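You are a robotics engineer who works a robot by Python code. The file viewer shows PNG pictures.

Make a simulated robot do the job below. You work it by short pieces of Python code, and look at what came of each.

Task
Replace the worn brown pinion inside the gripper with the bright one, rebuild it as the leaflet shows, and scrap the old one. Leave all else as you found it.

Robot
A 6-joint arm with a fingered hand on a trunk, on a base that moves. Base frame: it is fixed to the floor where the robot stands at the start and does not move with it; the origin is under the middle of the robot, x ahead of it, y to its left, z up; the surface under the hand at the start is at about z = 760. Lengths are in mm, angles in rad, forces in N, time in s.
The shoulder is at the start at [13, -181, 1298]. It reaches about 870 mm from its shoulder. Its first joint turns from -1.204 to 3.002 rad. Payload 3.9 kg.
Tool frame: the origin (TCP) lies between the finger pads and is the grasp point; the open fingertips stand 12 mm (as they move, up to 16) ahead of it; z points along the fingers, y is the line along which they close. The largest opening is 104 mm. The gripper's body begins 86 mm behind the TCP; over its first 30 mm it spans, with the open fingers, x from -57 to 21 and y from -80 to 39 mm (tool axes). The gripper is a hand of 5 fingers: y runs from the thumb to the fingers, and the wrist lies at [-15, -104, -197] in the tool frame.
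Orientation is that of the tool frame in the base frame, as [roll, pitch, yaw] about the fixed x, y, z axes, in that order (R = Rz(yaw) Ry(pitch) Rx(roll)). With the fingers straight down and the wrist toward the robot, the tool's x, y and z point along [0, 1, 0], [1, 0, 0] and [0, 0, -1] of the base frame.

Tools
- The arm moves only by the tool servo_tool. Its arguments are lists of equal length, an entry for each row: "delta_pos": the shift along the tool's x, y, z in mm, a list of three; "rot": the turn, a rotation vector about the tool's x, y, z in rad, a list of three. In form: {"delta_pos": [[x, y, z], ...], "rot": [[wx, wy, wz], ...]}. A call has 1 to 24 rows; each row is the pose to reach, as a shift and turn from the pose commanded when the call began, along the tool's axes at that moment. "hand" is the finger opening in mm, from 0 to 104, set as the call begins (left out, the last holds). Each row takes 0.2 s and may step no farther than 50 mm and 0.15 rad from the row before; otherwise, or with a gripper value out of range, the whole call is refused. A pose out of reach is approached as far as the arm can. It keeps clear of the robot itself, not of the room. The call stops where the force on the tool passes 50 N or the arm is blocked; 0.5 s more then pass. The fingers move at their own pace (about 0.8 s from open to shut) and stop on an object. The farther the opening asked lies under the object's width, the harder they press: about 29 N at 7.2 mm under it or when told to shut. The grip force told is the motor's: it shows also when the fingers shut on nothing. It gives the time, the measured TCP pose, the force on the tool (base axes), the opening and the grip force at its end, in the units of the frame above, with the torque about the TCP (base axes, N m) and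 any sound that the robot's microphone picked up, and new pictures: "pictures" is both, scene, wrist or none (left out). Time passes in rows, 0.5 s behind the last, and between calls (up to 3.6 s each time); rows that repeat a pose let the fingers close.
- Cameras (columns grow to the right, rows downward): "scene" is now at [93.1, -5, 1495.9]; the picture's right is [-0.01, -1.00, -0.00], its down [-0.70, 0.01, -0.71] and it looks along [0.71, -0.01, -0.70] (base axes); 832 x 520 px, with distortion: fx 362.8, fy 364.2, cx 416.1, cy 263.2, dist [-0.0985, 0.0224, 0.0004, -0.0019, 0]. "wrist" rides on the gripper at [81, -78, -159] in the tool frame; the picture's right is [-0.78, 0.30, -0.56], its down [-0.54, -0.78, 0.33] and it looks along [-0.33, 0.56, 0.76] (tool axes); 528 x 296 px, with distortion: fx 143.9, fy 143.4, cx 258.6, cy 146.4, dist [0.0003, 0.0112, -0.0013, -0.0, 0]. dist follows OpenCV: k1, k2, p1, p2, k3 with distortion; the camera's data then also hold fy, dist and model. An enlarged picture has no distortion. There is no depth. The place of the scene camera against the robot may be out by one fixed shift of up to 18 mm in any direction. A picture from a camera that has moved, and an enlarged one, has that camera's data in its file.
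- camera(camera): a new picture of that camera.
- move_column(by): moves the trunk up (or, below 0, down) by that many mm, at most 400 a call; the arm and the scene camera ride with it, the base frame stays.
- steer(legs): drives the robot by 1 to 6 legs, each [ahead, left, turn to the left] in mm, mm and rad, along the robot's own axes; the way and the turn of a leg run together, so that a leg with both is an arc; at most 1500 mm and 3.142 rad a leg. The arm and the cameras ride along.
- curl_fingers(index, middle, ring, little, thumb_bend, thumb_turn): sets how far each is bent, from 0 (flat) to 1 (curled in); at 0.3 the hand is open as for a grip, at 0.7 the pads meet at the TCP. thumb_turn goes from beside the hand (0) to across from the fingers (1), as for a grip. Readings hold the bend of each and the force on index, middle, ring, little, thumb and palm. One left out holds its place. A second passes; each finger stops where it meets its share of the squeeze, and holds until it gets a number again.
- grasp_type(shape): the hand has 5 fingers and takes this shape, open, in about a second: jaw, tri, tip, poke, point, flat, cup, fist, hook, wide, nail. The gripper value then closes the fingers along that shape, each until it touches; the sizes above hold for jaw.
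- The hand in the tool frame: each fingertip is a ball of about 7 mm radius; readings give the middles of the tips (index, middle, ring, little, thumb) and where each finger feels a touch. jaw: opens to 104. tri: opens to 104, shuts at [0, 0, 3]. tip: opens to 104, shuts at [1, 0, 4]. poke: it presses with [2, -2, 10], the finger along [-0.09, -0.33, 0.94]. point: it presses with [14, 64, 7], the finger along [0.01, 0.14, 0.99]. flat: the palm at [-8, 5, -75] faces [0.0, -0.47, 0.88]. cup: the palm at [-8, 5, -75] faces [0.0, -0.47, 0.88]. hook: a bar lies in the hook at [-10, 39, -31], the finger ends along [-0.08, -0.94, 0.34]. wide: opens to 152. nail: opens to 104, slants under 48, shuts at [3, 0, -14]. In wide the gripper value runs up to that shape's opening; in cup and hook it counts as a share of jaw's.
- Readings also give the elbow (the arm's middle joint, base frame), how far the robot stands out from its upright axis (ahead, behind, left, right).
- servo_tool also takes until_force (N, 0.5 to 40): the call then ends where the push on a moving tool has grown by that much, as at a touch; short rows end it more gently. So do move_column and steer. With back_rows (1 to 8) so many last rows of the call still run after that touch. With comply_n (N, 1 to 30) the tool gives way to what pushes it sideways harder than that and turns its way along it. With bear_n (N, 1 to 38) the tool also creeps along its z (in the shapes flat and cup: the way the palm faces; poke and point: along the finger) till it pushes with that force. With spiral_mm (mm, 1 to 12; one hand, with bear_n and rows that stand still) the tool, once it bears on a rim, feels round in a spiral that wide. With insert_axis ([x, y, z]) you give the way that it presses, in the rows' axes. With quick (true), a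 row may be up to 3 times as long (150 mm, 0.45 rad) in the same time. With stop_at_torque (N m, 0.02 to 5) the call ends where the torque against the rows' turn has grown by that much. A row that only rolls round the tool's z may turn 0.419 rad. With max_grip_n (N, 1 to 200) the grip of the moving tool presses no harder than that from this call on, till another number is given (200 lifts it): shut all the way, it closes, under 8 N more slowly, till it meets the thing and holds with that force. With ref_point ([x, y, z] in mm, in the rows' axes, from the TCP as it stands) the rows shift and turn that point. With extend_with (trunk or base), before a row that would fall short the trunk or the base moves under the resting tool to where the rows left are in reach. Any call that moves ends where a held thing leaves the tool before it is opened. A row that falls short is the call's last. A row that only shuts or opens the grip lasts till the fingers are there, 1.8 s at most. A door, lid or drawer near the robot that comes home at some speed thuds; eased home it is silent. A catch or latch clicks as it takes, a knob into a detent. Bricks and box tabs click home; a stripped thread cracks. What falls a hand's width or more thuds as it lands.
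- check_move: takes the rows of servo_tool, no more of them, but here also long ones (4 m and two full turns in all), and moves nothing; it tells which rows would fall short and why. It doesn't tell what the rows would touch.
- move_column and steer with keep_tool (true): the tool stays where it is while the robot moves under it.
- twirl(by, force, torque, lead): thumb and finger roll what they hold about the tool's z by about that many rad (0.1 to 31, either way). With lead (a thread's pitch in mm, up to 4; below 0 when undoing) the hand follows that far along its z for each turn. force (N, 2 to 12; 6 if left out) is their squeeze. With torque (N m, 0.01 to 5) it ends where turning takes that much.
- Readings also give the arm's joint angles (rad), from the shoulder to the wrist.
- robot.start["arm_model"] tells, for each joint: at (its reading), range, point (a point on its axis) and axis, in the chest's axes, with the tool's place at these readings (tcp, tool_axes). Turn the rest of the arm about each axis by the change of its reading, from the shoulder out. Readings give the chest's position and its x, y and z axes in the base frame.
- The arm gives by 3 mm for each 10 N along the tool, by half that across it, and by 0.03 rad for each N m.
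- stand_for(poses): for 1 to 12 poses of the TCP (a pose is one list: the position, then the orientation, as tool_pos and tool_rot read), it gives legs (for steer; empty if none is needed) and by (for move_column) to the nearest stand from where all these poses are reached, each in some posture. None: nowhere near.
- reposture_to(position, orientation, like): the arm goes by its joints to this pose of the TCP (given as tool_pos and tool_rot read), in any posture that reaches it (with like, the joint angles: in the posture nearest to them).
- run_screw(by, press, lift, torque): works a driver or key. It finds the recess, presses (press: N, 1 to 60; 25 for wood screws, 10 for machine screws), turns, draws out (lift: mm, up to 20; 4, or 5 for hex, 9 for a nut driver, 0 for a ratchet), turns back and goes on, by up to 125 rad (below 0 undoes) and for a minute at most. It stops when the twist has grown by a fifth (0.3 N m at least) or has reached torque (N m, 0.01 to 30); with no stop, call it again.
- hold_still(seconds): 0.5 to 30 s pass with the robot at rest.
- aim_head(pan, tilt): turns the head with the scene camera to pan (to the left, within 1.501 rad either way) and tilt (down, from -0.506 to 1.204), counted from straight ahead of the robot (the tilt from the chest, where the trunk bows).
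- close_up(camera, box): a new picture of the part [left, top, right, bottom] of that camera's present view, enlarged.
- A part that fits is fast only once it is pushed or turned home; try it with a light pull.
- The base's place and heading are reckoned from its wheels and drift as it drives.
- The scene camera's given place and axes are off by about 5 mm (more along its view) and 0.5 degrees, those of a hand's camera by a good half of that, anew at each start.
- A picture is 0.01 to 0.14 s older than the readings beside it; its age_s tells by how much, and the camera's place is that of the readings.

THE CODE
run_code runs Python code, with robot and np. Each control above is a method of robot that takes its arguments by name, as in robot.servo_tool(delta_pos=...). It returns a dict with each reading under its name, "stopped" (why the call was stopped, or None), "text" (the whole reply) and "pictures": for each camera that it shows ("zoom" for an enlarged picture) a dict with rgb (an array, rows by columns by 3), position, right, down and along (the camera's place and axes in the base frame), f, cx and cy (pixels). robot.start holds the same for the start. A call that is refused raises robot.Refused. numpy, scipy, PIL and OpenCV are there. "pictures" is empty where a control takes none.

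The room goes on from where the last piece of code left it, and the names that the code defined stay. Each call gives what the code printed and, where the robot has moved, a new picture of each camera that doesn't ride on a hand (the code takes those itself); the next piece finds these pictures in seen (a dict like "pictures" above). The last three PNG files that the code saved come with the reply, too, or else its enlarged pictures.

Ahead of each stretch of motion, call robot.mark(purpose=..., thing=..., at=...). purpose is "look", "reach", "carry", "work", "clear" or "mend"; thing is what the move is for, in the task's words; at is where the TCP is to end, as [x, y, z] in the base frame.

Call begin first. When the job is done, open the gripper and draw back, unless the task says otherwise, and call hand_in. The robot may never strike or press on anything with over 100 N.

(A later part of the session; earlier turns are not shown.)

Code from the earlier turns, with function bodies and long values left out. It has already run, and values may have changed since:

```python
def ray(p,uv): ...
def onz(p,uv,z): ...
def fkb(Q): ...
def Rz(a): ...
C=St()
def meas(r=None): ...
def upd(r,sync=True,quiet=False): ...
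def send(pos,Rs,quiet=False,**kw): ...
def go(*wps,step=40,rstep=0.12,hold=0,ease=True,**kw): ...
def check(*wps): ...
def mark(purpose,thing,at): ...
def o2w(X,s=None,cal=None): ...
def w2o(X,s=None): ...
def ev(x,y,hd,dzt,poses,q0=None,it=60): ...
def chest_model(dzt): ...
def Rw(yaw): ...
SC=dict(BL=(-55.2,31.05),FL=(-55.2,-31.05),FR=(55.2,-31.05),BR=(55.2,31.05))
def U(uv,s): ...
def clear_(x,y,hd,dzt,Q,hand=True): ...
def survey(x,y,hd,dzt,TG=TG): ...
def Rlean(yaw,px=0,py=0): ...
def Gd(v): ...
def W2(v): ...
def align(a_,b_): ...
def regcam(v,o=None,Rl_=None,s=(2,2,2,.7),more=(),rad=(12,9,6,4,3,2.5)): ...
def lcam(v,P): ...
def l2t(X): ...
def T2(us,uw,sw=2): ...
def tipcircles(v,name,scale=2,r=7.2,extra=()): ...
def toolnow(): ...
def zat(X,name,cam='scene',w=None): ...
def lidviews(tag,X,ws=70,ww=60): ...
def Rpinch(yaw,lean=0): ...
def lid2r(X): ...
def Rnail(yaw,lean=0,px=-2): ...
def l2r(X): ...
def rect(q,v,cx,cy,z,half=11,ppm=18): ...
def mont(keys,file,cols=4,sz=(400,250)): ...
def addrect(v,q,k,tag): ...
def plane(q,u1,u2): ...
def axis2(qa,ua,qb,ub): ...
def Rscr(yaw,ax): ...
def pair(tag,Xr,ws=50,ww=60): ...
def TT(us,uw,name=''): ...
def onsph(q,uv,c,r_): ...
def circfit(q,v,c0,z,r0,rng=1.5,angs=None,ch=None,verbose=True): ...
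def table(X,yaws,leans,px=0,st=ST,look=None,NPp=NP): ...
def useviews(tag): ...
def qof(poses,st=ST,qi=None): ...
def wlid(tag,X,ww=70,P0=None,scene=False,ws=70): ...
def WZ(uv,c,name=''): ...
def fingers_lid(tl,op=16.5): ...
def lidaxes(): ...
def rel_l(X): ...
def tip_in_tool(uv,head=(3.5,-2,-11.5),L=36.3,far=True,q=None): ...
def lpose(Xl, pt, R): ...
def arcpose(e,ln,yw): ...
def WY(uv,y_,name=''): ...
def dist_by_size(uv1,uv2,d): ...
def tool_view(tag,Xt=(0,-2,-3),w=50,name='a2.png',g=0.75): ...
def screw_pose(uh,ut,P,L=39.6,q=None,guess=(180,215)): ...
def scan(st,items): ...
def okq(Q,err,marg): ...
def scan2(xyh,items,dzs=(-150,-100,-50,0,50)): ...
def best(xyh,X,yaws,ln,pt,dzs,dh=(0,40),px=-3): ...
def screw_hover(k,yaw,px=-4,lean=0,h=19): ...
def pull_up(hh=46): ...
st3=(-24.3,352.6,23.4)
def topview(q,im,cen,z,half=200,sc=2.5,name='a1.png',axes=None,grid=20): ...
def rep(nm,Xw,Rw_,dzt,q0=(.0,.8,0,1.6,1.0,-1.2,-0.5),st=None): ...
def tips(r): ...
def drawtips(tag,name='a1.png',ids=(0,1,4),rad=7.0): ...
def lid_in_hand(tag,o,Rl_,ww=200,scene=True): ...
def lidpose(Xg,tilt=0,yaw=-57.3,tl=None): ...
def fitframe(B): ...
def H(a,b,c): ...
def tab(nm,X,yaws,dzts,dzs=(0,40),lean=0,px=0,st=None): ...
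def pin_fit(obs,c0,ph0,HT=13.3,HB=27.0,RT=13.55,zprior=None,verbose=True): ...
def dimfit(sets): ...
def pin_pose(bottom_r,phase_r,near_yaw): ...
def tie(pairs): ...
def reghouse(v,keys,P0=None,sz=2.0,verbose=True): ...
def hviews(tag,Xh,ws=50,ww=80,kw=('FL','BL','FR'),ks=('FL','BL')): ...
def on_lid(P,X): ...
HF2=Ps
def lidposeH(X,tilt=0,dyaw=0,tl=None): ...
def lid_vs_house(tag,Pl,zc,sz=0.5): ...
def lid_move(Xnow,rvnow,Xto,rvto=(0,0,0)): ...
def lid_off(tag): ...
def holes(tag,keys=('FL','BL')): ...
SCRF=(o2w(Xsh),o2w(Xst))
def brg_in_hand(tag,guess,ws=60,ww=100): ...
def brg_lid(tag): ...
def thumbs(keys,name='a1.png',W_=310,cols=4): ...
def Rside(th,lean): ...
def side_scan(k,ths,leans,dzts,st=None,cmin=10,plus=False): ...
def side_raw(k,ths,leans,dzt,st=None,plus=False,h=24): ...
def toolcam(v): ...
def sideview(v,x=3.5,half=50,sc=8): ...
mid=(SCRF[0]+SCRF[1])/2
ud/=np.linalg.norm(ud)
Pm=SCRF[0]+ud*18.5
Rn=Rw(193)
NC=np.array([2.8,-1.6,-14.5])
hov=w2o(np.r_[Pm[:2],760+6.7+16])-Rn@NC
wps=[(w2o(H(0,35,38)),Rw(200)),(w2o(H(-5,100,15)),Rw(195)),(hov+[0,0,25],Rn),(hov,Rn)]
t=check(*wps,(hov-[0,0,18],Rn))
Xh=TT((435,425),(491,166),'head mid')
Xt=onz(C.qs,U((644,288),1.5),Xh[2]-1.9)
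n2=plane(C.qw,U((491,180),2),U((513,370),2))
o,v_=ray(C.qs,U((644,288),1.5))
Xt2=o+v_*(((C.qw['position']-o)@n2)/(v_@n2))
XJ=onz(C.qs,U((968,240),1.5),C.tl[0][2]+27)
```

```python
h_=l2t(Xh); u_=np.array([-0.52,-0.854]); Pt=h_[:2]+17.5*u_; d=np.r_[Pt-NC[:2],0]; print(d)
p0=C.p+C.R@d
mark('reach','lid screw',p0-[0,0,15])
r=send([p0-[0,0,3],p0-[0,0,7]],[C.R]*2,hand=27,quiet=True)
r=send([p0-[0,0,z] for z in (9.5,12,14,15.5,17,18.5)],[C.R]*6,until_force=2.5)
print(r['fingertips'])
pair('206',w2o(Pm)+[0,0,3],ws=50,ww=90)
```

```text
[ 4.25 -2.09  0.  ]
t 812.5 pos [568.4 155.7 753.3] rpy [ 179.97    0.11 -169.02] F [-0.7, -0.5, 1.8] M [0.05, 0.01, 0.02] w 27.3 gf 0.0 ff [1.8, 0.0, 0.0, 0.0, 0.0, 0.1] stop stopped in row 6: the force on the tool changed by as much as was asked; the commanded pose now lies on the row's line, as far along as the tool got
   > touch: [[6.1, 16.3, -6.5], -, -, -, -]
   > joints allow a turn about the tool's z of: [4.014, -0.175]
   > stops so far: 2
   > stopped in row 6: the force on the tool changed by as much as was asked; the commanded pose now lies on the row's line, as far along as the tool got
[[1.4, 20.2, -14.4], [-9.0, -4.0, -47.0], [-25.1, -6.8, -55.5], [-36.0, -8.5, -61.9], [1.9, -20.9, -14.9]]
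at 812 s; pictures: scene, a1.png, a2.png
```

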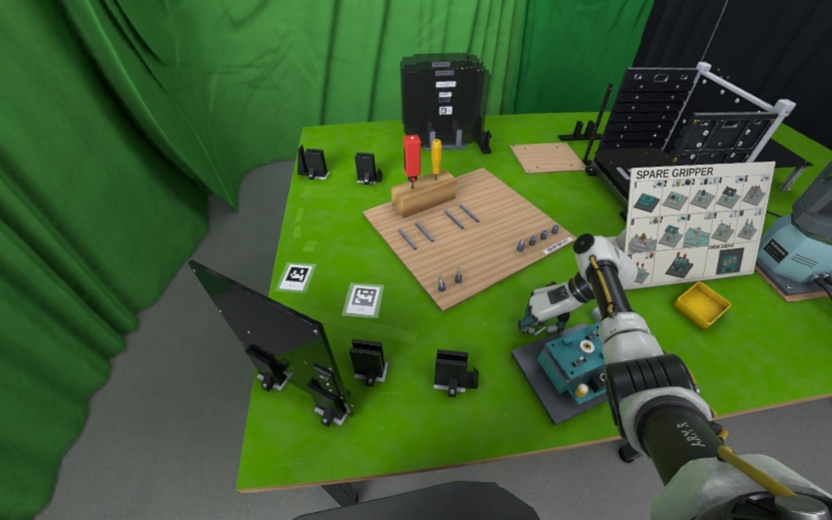

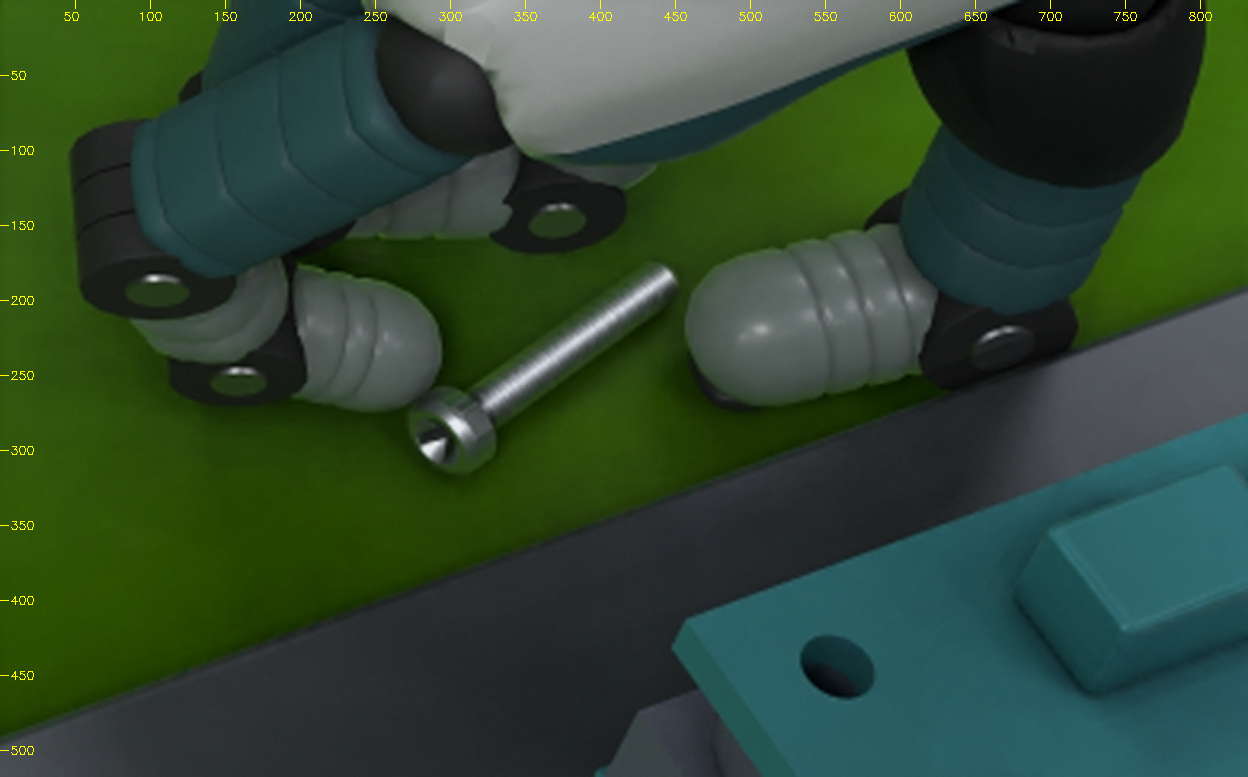

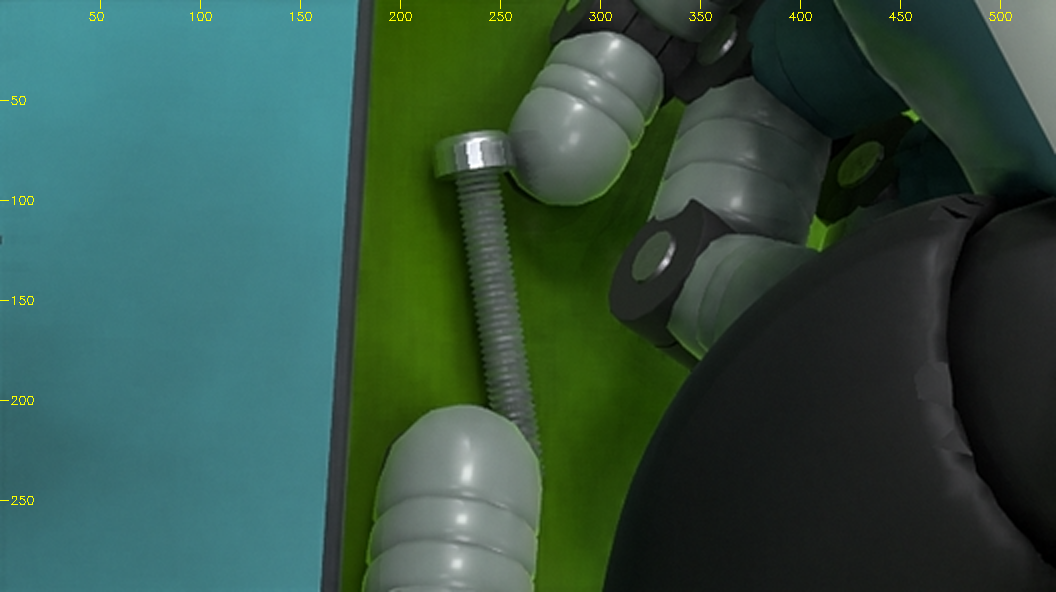

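```python
mark('reach','lid screw',C.p)
r=send([C.p.copy()]*4,[C.R]*4,hand=0,max_grip_n=4.5,bear_n=2.5)
print(r['fingertips'])
pair('207',w2o(Pm)+[0,0,3],ws=50,ww=90)
```

```text
t 814.2 pos [568.9 156.5 751.8] rpy [ 179.97    0.11 -169.02] F [0.3, 0.6, 1.6] M [0.03, 0.01, 0.02] w 2.1 gf 4.7 ff [2.7, 0.1, 0.0, 0.1, 2.4, 0.0] stop None
   > mean force: [-0.17, 0.71, 2.19]
   > touch: [[7.5, 1.2, -11.0], -, -, -, [1.1, -5.1, -10.7]]
   > joints allow a turn about the tool's z of: [4.014, -0.175]
   > stops so far: 2
[[5.0, 4.5, -14.8], [-8.3, -4.5, -50.0], [-26.3, -6.5, -58.7], [-36.2, -8.2, -65.5], [3.1, -11.4, -15.8]]
at 814 s; pictures: scene, a1.png, a2.png
```

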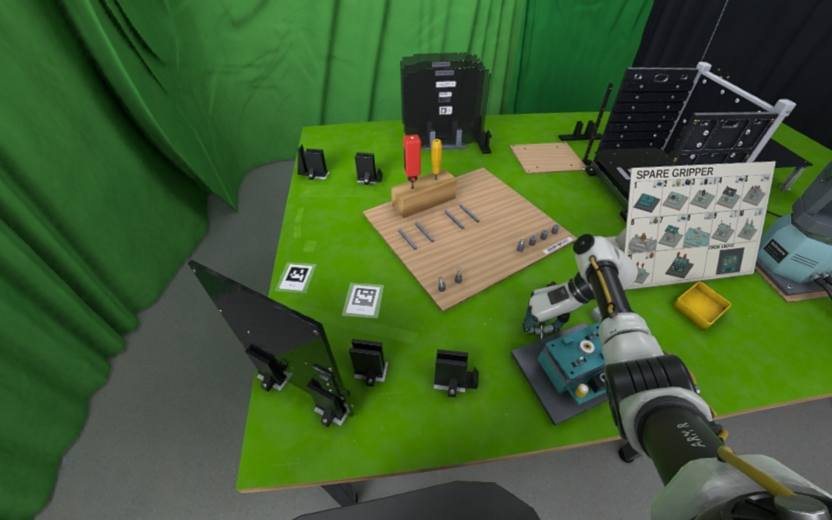

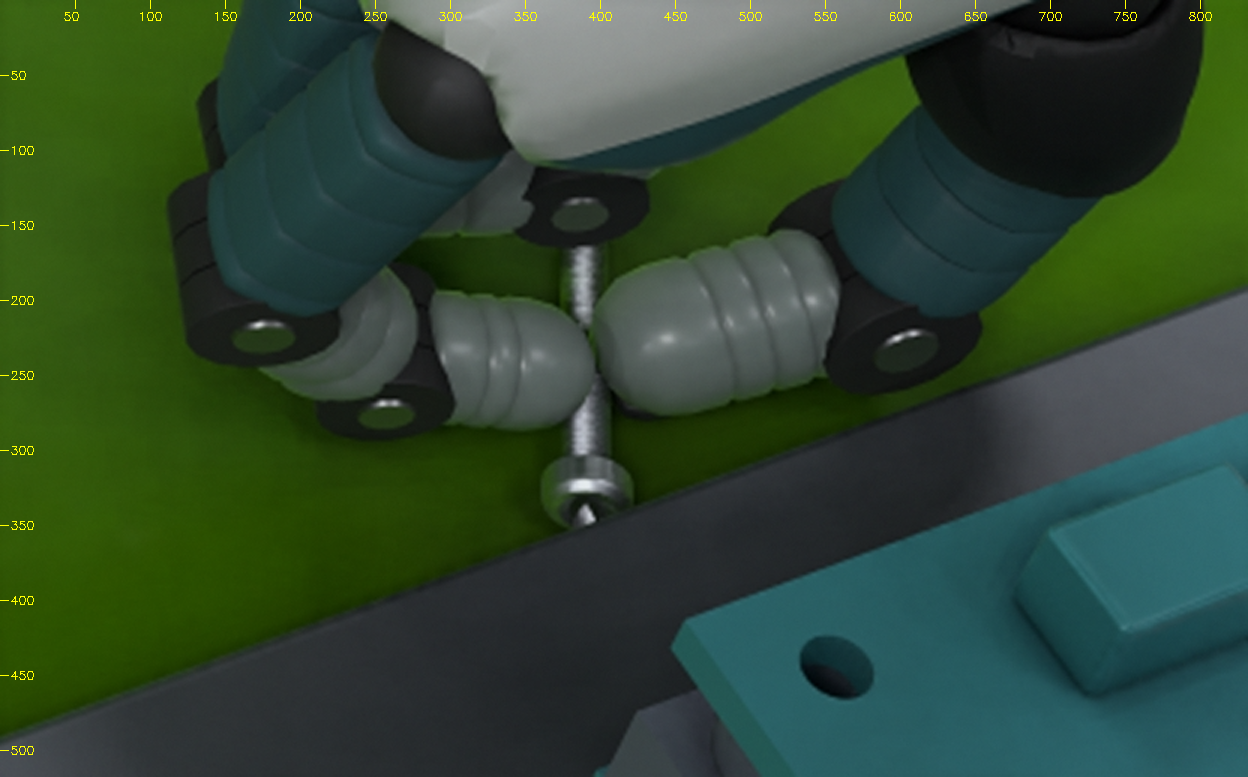

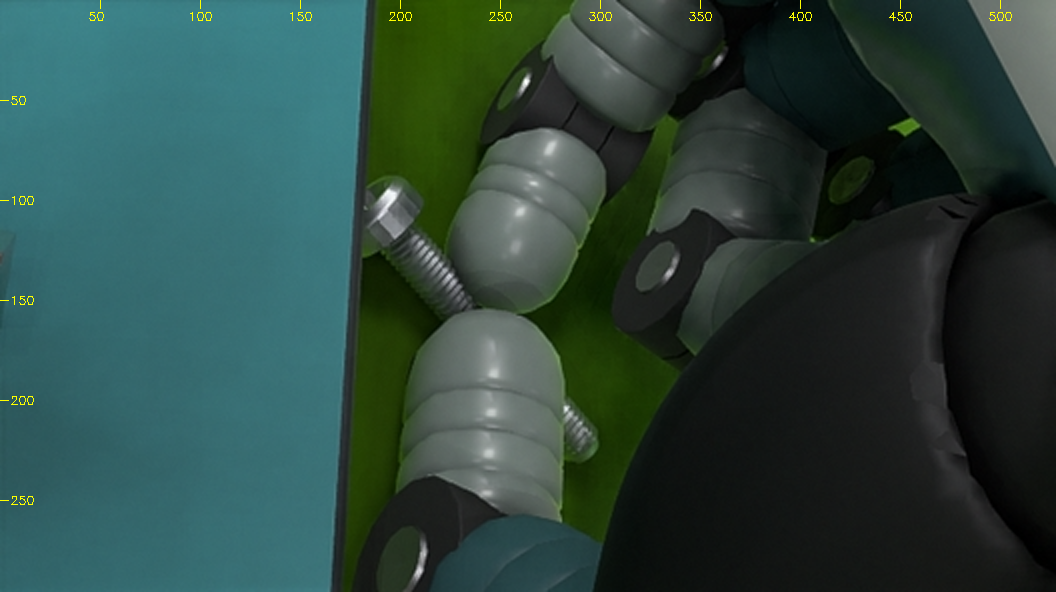

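```python
Xh=TT((586,488),(388,210),'head mid'); Xt=onz(C.qw,U((585,445),2),Xh[2]-1.8); print('tip',l2t(Xt))
def fkw(Q,dzt,st=None):
    st=st3 if st is None else st; h=np.radians(st[2]); c,Rc_=chest_model(dzt); Rw_=Rz(h)@Rc_; cw=np.array([st[0],st[1],0])+Rz(h)@c
    p,R,ax,pt=fkb(np.atleast_2d(Q)); return cw+p@Rw_.T,Rw_@R,cw+pt@Rw_.T
HANDPTS=np.array([[3,0,-8],[-28,0,-11],[-17,3,-24],[-35,35,-40],[-52,30,-45],[-58,0,-100],[-57,-60,-110],[24,39,-86],[24,-70,-110],[105,-78,-159],[81,-100,-180],[3,45,-20],[3,-45,-25],[-55,-104,-197],[25,-104,-197]],float)
def track(poses,dzt,q0,show=True,st=None):
    st=st3 if st is None else st; q=np.array(q0,float)[None]; out=[]
    for p,R in poses:
        q,err,marg,sv,el=ev(*st,dzt,[(p,R)],q,it=25); P_=p+HANDPTS@R.T; out.append(q[0].copy())
        if show: print(p.round(0),q[0][[0,1,3,4,5,6]].round(2),'err %.1f s%d'%(err[0],sv[0]),'low %.0f'%P_[:,2].min(),{k:v for k,v in clear_(*st,dzt,q[0],hand=False).items() if v<45})
    return np.array(out)
Rf=Rside(62,88); pf=H(*SC['FR'],40)-Rf@np.array([3.5,-1.5,-11.])
qf=ev(*st3,-32,[(pf,Rf)],np.array([[-.6,1.,0,1.25,-2.45,-.85,-1.2]]))[0][0]
p1=np.array([575,185,900.]); R1=Rlean(170); q1=ev(*st3,-32,[(p1,R1)],np.array([C.r['joint angles']]))[0][0]; print(q1.round(2),qf.round(2))
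Qs=np.array([q1+(qf-q1)*t for t in np.linspace(0,1,13)]); Pp,Rr,_=fkw(Qs,-32)
for p,R in zip(Pp,Rr): print(p.round(0),'z',R[:,2].round(2),'x',R[:,0].round(2),'low %.0f'%(p+HANDPTS@R.T)[:,2].min())
```

```text
head mid [550.6 154.5 764.8] tool [ 19.    1.4 -13.8] err 0.5
tip [-14.08  -8.77 -11.89]
[ 0.4   0.73  0.    1.52  1.26 -1.54 -0.94] [-0.67  1.07  0.    1.3  -2.35 -0.84 -1.24]
[575. 185. 900.] z [-0.  0. -1.] x [-0.98  0.17  0.  ] low 908
[584.  92. 863.] z [ 0.06 -0.31 -0.95] x [-0.96  0.25 -0.14] low 869
[585.  -3. 853.] z [ 0.11 -0.6  -0.79] x [-0.93  0.23 -0.3 ] low 844
[580. -86. 871.] z [ 0.15 -0.83 -0.54] x [-0.9   0.11 -0.42] low 848
[ 576. -148.  910.] z [ 0.2  -0.95 -0.22] x [-0.88 -0.08 -0.47] low 875
[ 574. -182.  961.] z [ 0.29 -0.95  0.11] x [-0.86 -0.31 -0.42] low 906
[ 577. -187. 1011.] z [ 0.39 -0.82  0.42] x [-0.81 -0.52 -0.27] low 935
[ 581. -163. 1050.] z [ 0.51 -0.57  0.65] x [-0.73 -0.69 -0.03] low 963
[ 583. -118. 1066.] z [ 0.61 -0.24  0.76] x [-0.61 -0.75  0.26] low 966
[ 578.  -62. 1056.] z [0.68 0.13 0.72] x [-0.45 -0.7   0.55] low 927
[ 560.   -7. 1019.] z [0.69 0.47 0.56] x [-0.28 -0.54  0.79] low 891
[526.  36. 960.] z [0.62 0.73 0.29] x [-0.11 -0.28  0.95] low 860
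[474.  57. 888.] z [ 0.47  0.88 -0.03] x [0.02 0.03 1.  ] low 834
at 814 s; pictures: none, as the robot has not moved
```

```python
HA=W2(HF2[1]); p0=C.p+HA@np.array([4,22,0.])
mark('carry','lid screw',p0)
r=send([C.p+[0,0,2],(C.p+p0)/2+[0,0,2.5],p0+[0,0,2],p0+[0,0,0.8]],[C.R]*4)
r=send([p0+[0,0,0.8],p0+[0,0,1.2]],[C.R]*2,hand=17)
p_,R_=meas(); pair('208',p_+R_@np.array([3,0,-12.]),ws=50,ww=90); print(r['fingertips'])
```

```text
t 816.0 pos [590.5 164.8 753.2] rpy [ 179.97    0.11 -168.91] F [-0.2, -0.9, 1.1] M [0.02, -0.01, 0.02] w 0.0 gf 4.4 ff [4.8, 0.0, 0.0, 0.0, 7.1, 0.0] stop None
   > touch: [[3.2, -1.5, -9.3], -, -, -, [2.6, -5.1, -10.0]]
   > joints allow a turn about the tool's z of: [3.84, 0.0]
   > stops so far: 2
t 817.5 pos [590.8 165.4 753.2] rpy [ 179.97    0.11 -168.91] F [0.3, -0.5, -1.1] M [0.01, 0.0, 0.02] w 17.7 gf 0.1 ff [0.0, 0.1, 0.1, 0.0, 0.0, 0.0] stop None
   > joints allow a turn about the tool's z of: [3.84, 0.0]
   > stops so far: 2
[[3.1, 13.7, -15.2], [-9.5, -4.1, -51.7], [-24.8, -6.0, -59.5], [-35.9, -8.3, -64.3], [2.7, -14.7, -15.8]]
at 818 s; pictures: scene, a1.png, a2.png
```

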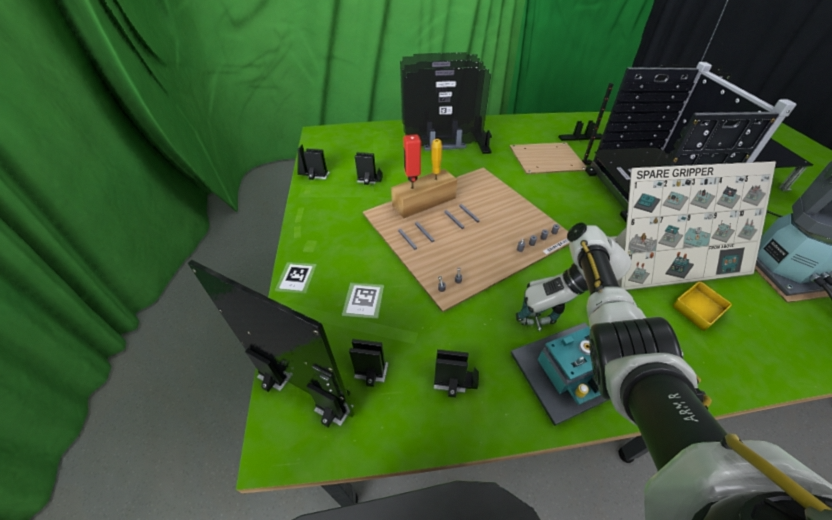

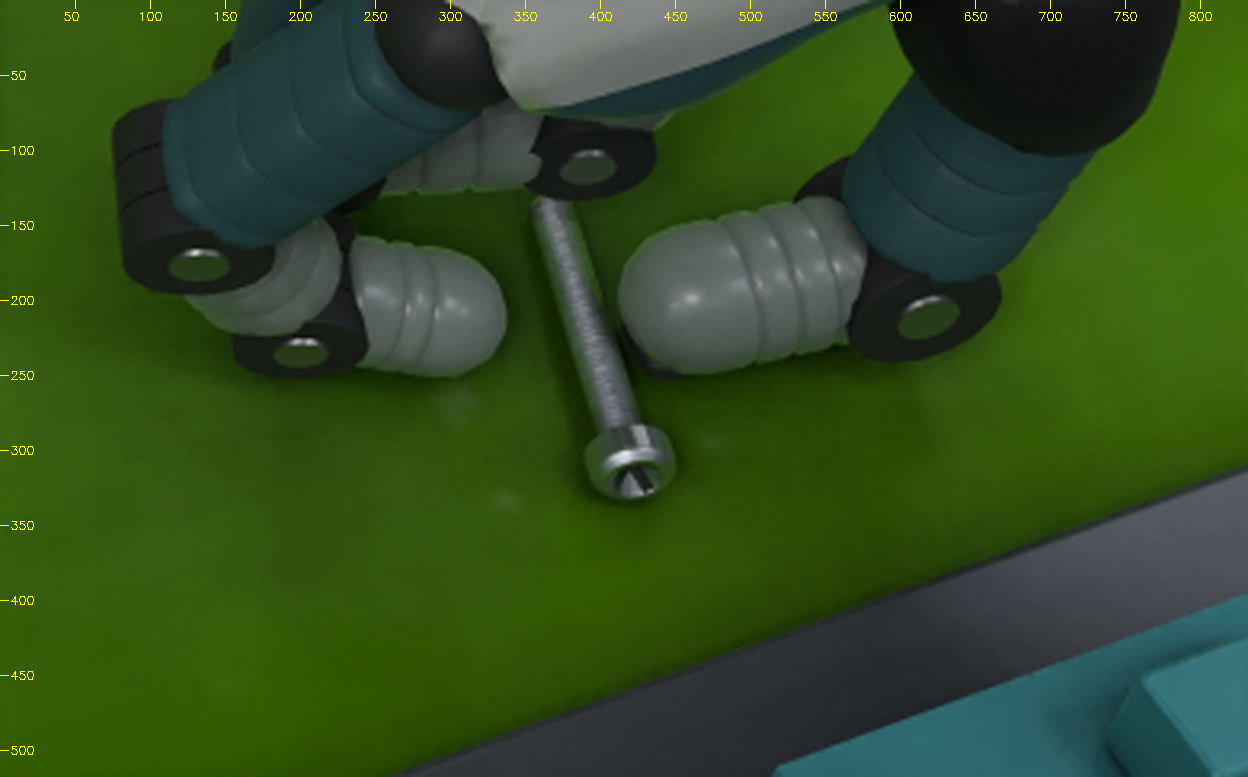

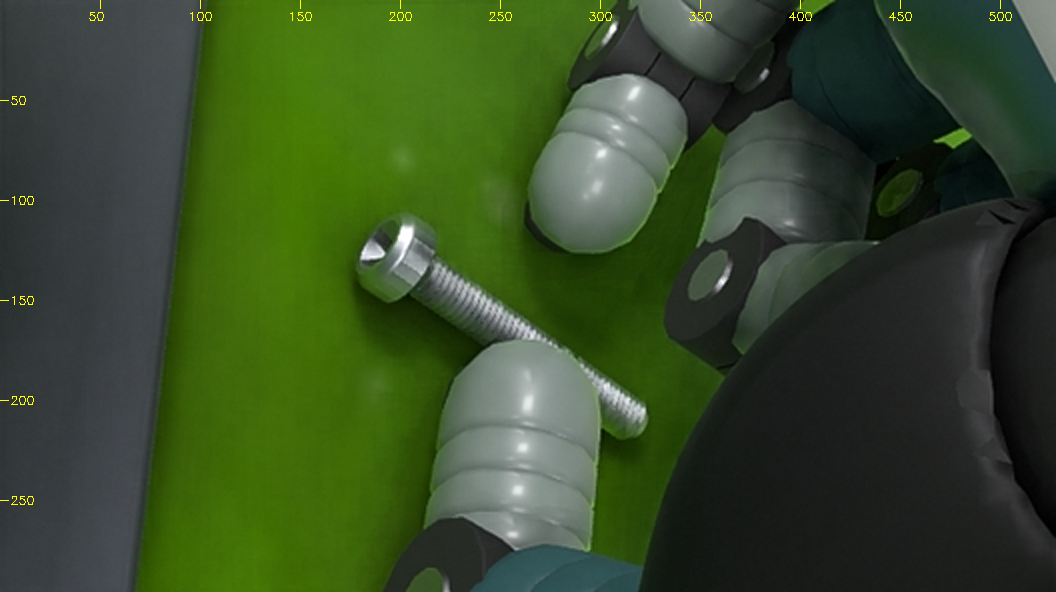

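```python
Xh=TT((631,461),(396,257),'head mid'); Xt=TT((552,210),(631,420),'tip')
h_=l2t(Xh); t_=l2t(Xt); u_=(t_-h_)[:2]; print(np.linalg.norm(t_-h_)); u_/=np.linalg.norm(u_); print(u_)
Pt=h_[:2]+9.3*u_; d=np.r_[Pt-np.array([2.9,-1.6]),0]; print(d)
p0=C.p+C.R@d
mark('reach','lid screw',p0-[0,0,1.5])
r=send([(C.p+p0)/2+[0,0,.5],p0],[C.R]*2,quiet=True)
pair('209',Xh+(Xt-Xh)*0.4,ws=50,ww=90)
```

```text
head mid [572.1 157.8 764.4] tool [ 20.6  -3.8 -11.5] err 0.5
tip [605.8 163.5 762.3] tool [-13.6  -4.6  -9.3] err 0.7
34.22232543033522
[-1.   -0.02]
[ 8.36 -2.41  0.  ]
at 819 s; pictures: scene, a1.png, a2.png
```

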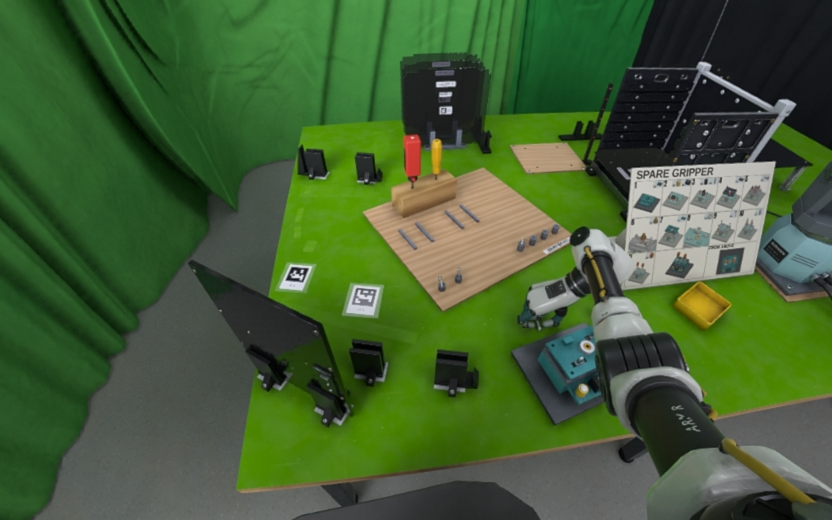

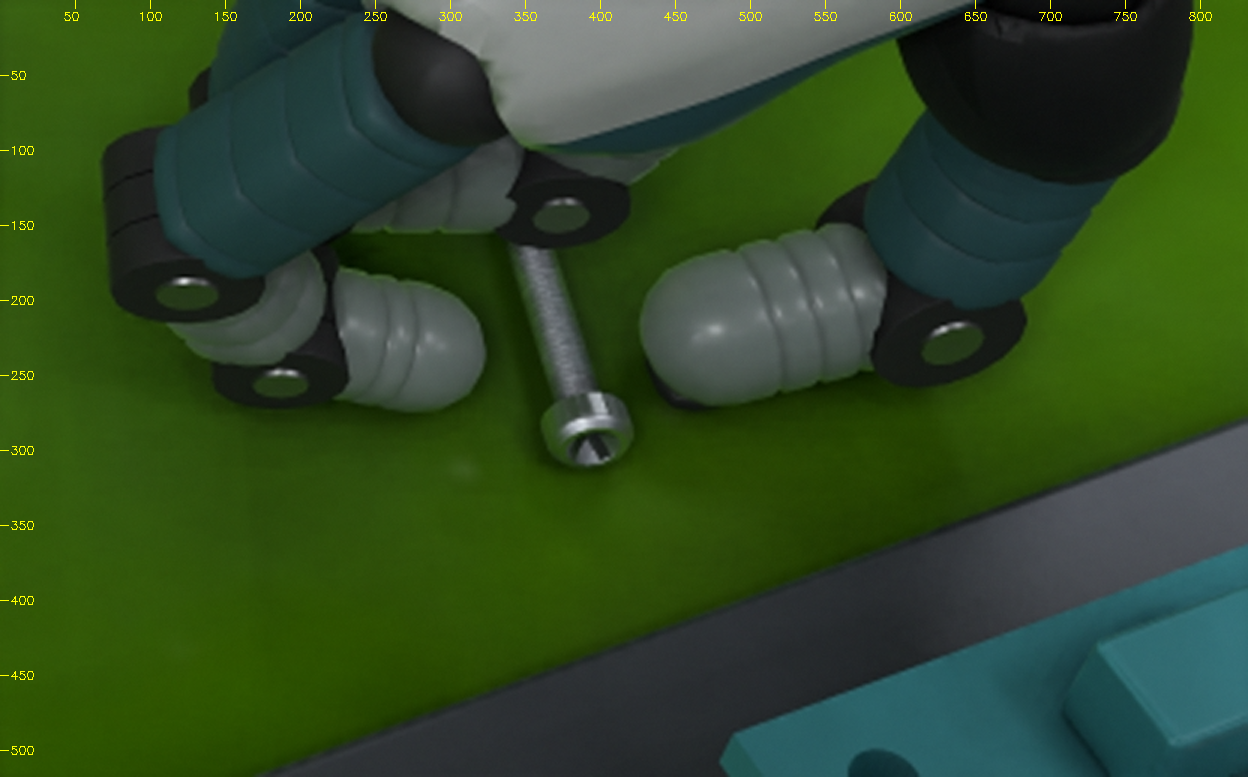

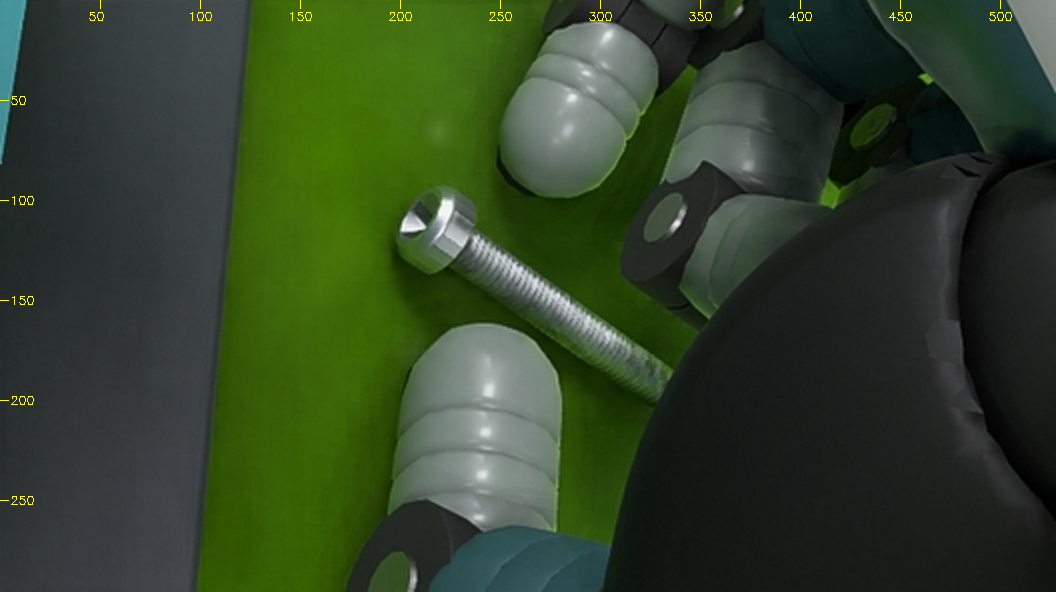

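```python
import inspect
p,R=meas(); X=p+R@np.array([0,-1.5,-11]); pair('210',X,ws=45,ww=60)
from PIL import Image
Image.fromarray(robot.camera(camera='scene')['pictures']['scene']['rgb']).save('a3.png')
print(C.r['text'])
```

```text
time_s: 819.0
tool_pos: [582.6, 158.8, 753.3]
tool_rot: [3.141, 0.002, -2.95]
force: [0.3, -0.2, 0.6]
moment: [-0.01, -0.05, -0.02]
grip_width: 17.4
grasp_force: 0.1
shape: nail
bend: [0.73, 0.93, 0.95, 0.96, 0.5, 1.0]
finger forces: [0.8, 0.0, 0.1, 0.1, 0.0, 0.1]
fingertips: [[2.4, 15.6, -14.0], [-9.6, -3.8, -48.1], [-25.2, -7.2, -54.9], [-36.2, -8.1, -61.9], [1.7, -17.0, -15.1]]
touch: [[6.0, 11.1, -6.3], -, -, -, -]
joint angles: [0.675, 0.487, 0.0, 0.735, 1.014, -1.581, -1.782]
elbow: [319.0, 117.9, 1051.3]
joints allow a turn about the tool's z of: [3.84, 0.0]
trunk travel left (down, up): [-369.0, 88.0]
robot x, y, heading: [-3.4, 353.5, 0.376]
stands out: [542.0, 298.0, 284.0, 555.0]
chest position: [-24.3, 341.3, 1265.9]
chest axes: [[0.9309, 0.3647, -0.023], [-0.3647, 0.9311, 0.0033], [0.0226, 0.0053, 0.9997]]
head pan, tilt: [-0.201, 0.798]
stops so far: 2
at 819 s; pictures: a1.png, a2.png, a3.png
```

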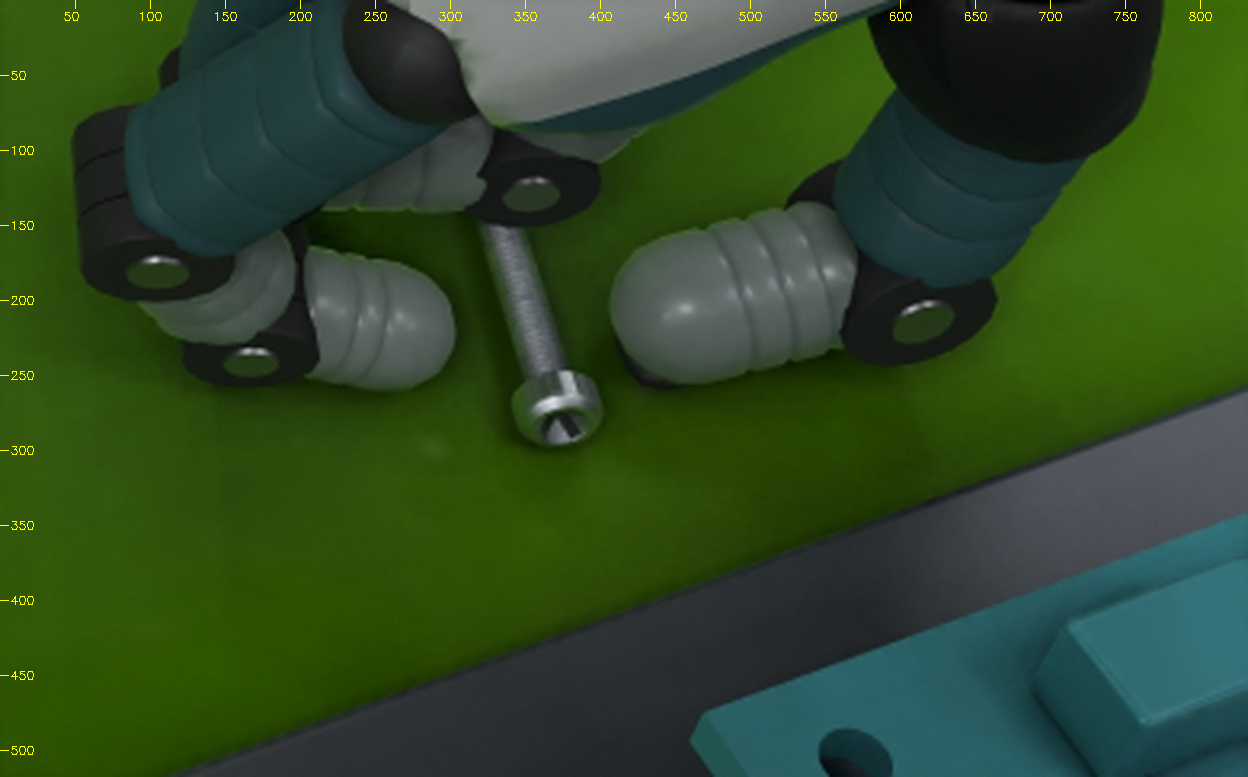

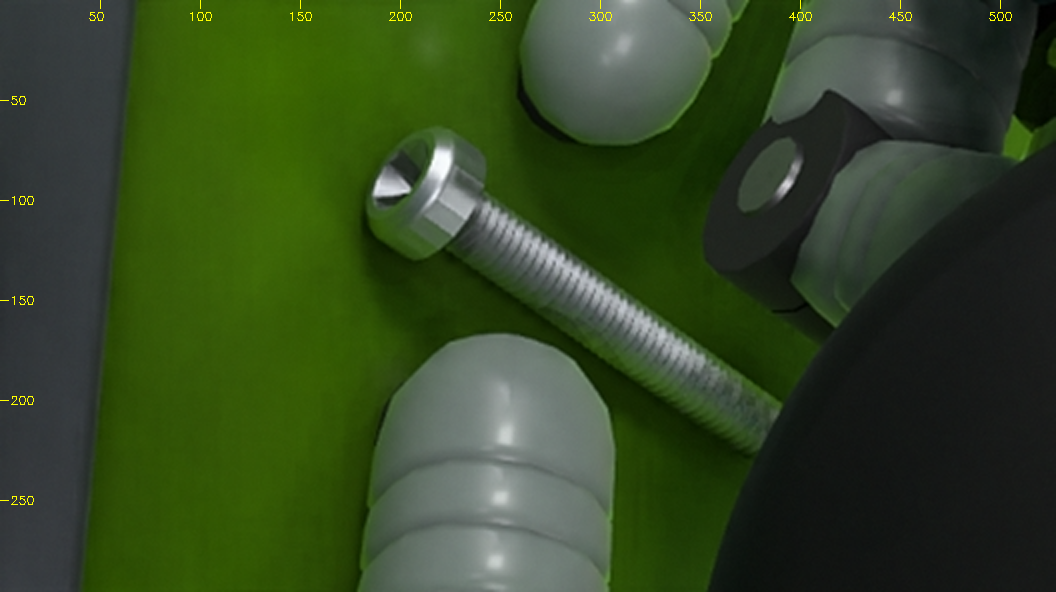

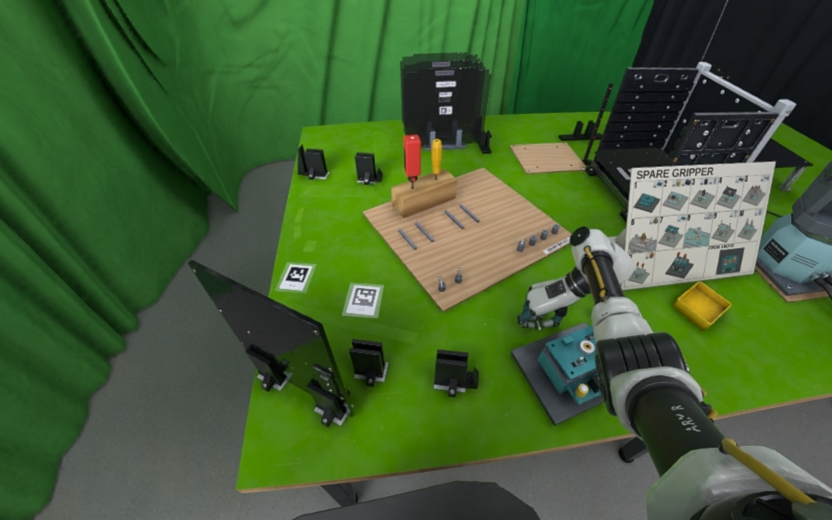

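```python
mark('reach','screw lying on the table',C.p)
r=send([C.p]*5,[C.R]*5,hand=0,max_grip_n=6,bear_n=2.5)
print(r['text'])
p,R=meas(); X=p+R@np.array([0,-1.5,-11]); pair('211',X,ws=45,ww=60)
```

```text
t 821.7 pos [582.8 158.9 753. ] rpy [ 179.97    0.11 -168.91] F [0.5, -0.2, 2.7] M [0.01, 0.04, -0.01] w 1.5 gf 6.2 ff [5.0, 0.0, 0.1, 0.0, 4.9, 0.0] stop None
   > mean force: [-0.52, -0.12, 3.17]
   > touch: [[3.1, -1.3, -10.8], -, -, -, [1.9, -4.9, -11.2]]
   > joints allow a turn about the tool's z of: [3.84, 0.0]
   > stops so far: 2
time_s: 821.7
tool_pos: [582.8, 158.9, 753.0]
tool_rot: [3.141, 0.002, -2.948]
force: [0.5, -0.2, 2.7]
mean force: [-0.52, -0.12, 3.17]
moment: [0.01, 0.04, -0.01]
grip_width: 1.5
grasp_force: 6.2
shape: nail
bend: [0.76, 1.0, 1.0, 1.0, 1.0, 1.0]
finger forces: [5.0, 0.0, 0.1, 0.0, 4.9, 0.0]
fingertips: [[4.9, 4.9, -14.0], [-8.2, -3.6, -58.1], [-25.4, -5.2, -65.5], [-36.8, -6.3, -70.2], [2.2, -9.5, -16.7]]
touch: [[3.1, -1.3, -10.8], -, -, -, [1.9, -4.9, -11.2]]
joint angles: [0.679, 0.485, 0.0, 0.728, 1.012, -1.58, -1.785]
elbow: [324.6, 117.6, 1054.3]
joints allow a turn about the tool's z of: [3.84, 0.0]
trunk travel left (down, up): [-369.0, 88.0]
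robot x, y, heading: [-3.4, 353.5, 0.376]
stands out: [543.0, 298.0, 284.0, 555.0]
chest position: [-24.6, 341.4, 1265.9]
chest axes: [[0.9309, 0.3647, -0.0228], [-0.3647, 0.9311, 0.0032], [0.0224, 0.0053, 0.9997]]
head pan, tilt: [-0.201, 0.798]
stops so far: 2
at 822 s; pictures: scene, a1.png, a2.png
```

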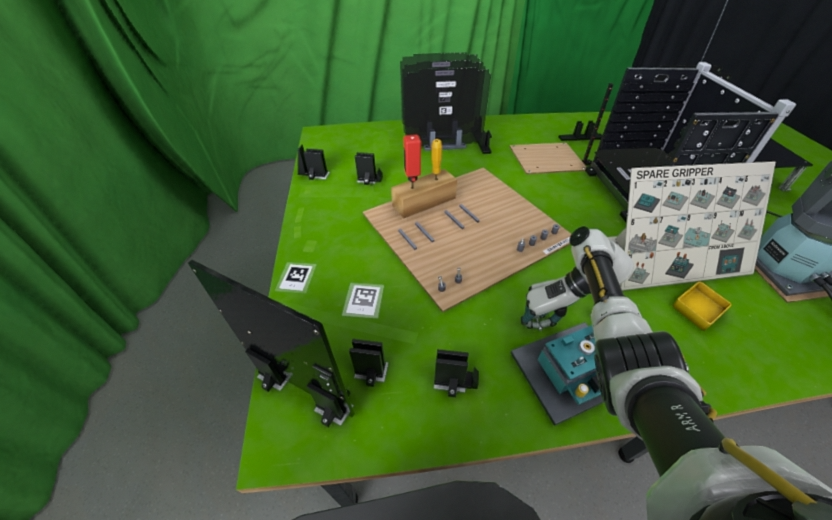

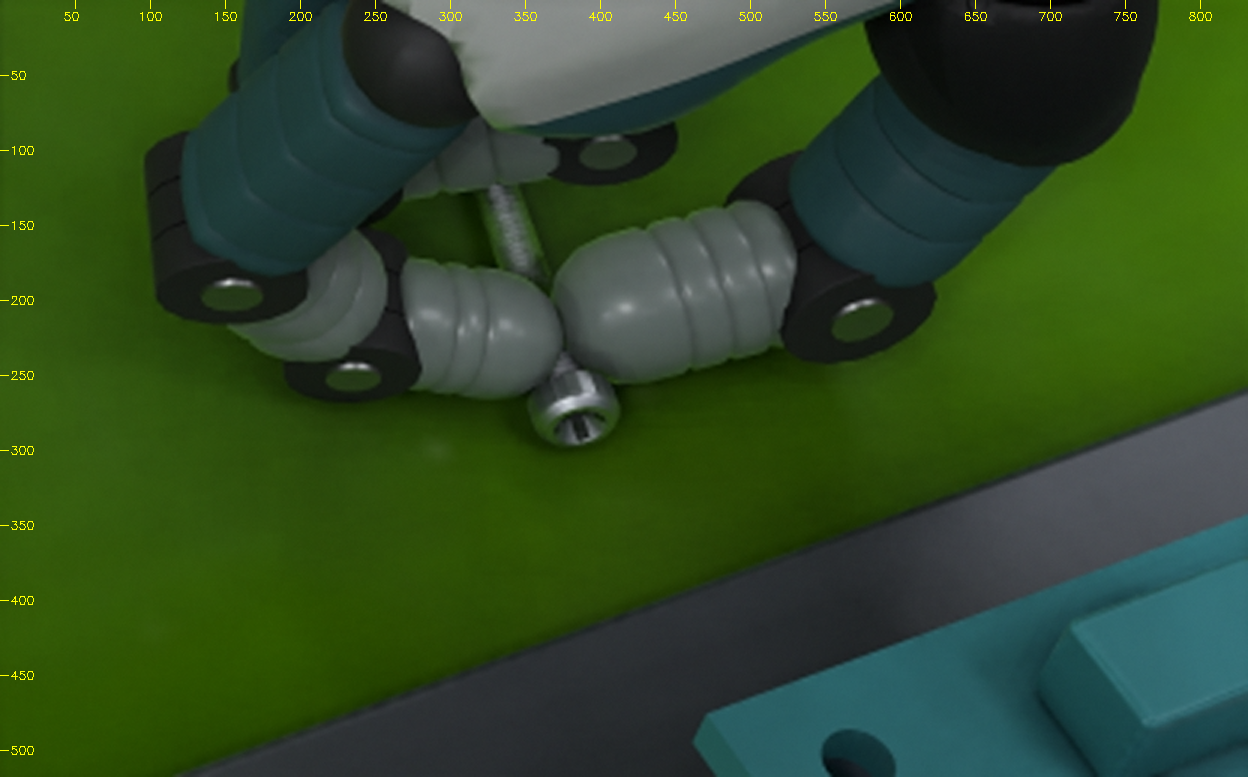

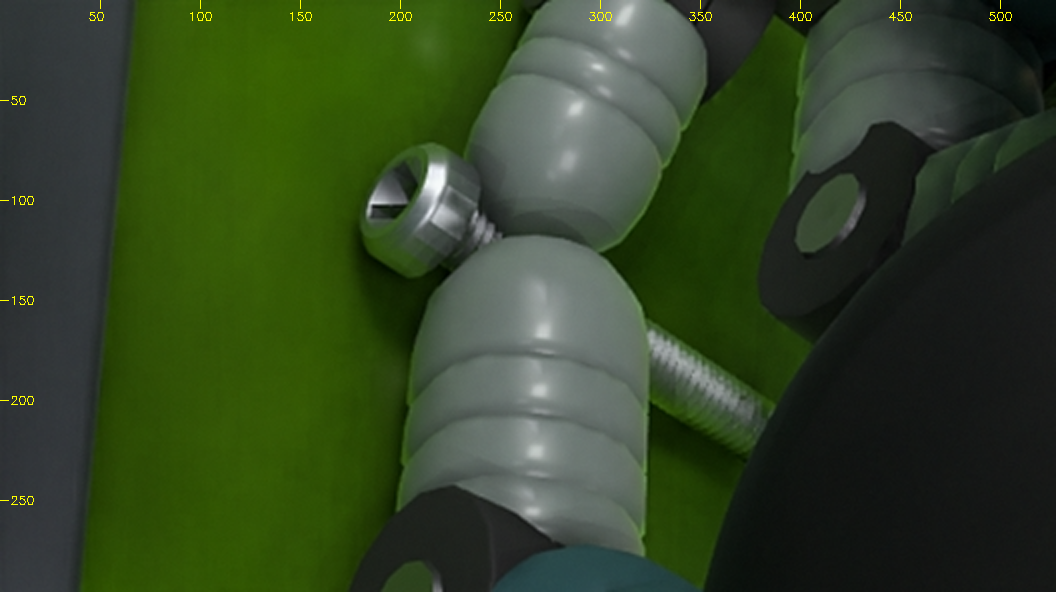

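```python
mark('carry','screw to the front right hole',C.p+[0,0,32])
r=send([C.p+[0,0,z] for z in (3,8,16,24,32)],[C.R]*5)
p,R=meas(); X=p+R@np.array([0,-1.5,-11]); pair('212',X,ws=45,ww=60)
```

```text
t 823.2 pos [580.7 159.8 781.9] rpy [ 179.97    0.11 -169.02] F [0.0, -0.3, -0.4] M [-0.03, 0.01, 0.01] w 0.0 gf 6.0 ff [4.2, 0.0, 0.1, 0.0, 4.1, 0.1] stop None
   > touch: [[2.9, -1.2, -9.9], -, -, -, [2.3, -4.3, -10.2]]
   > joints allow a turn about the tool's z of: [4.014, -0.349]
   > stops so far: 2
at 823 s; pictures: scene, a1.png, a2.png
```

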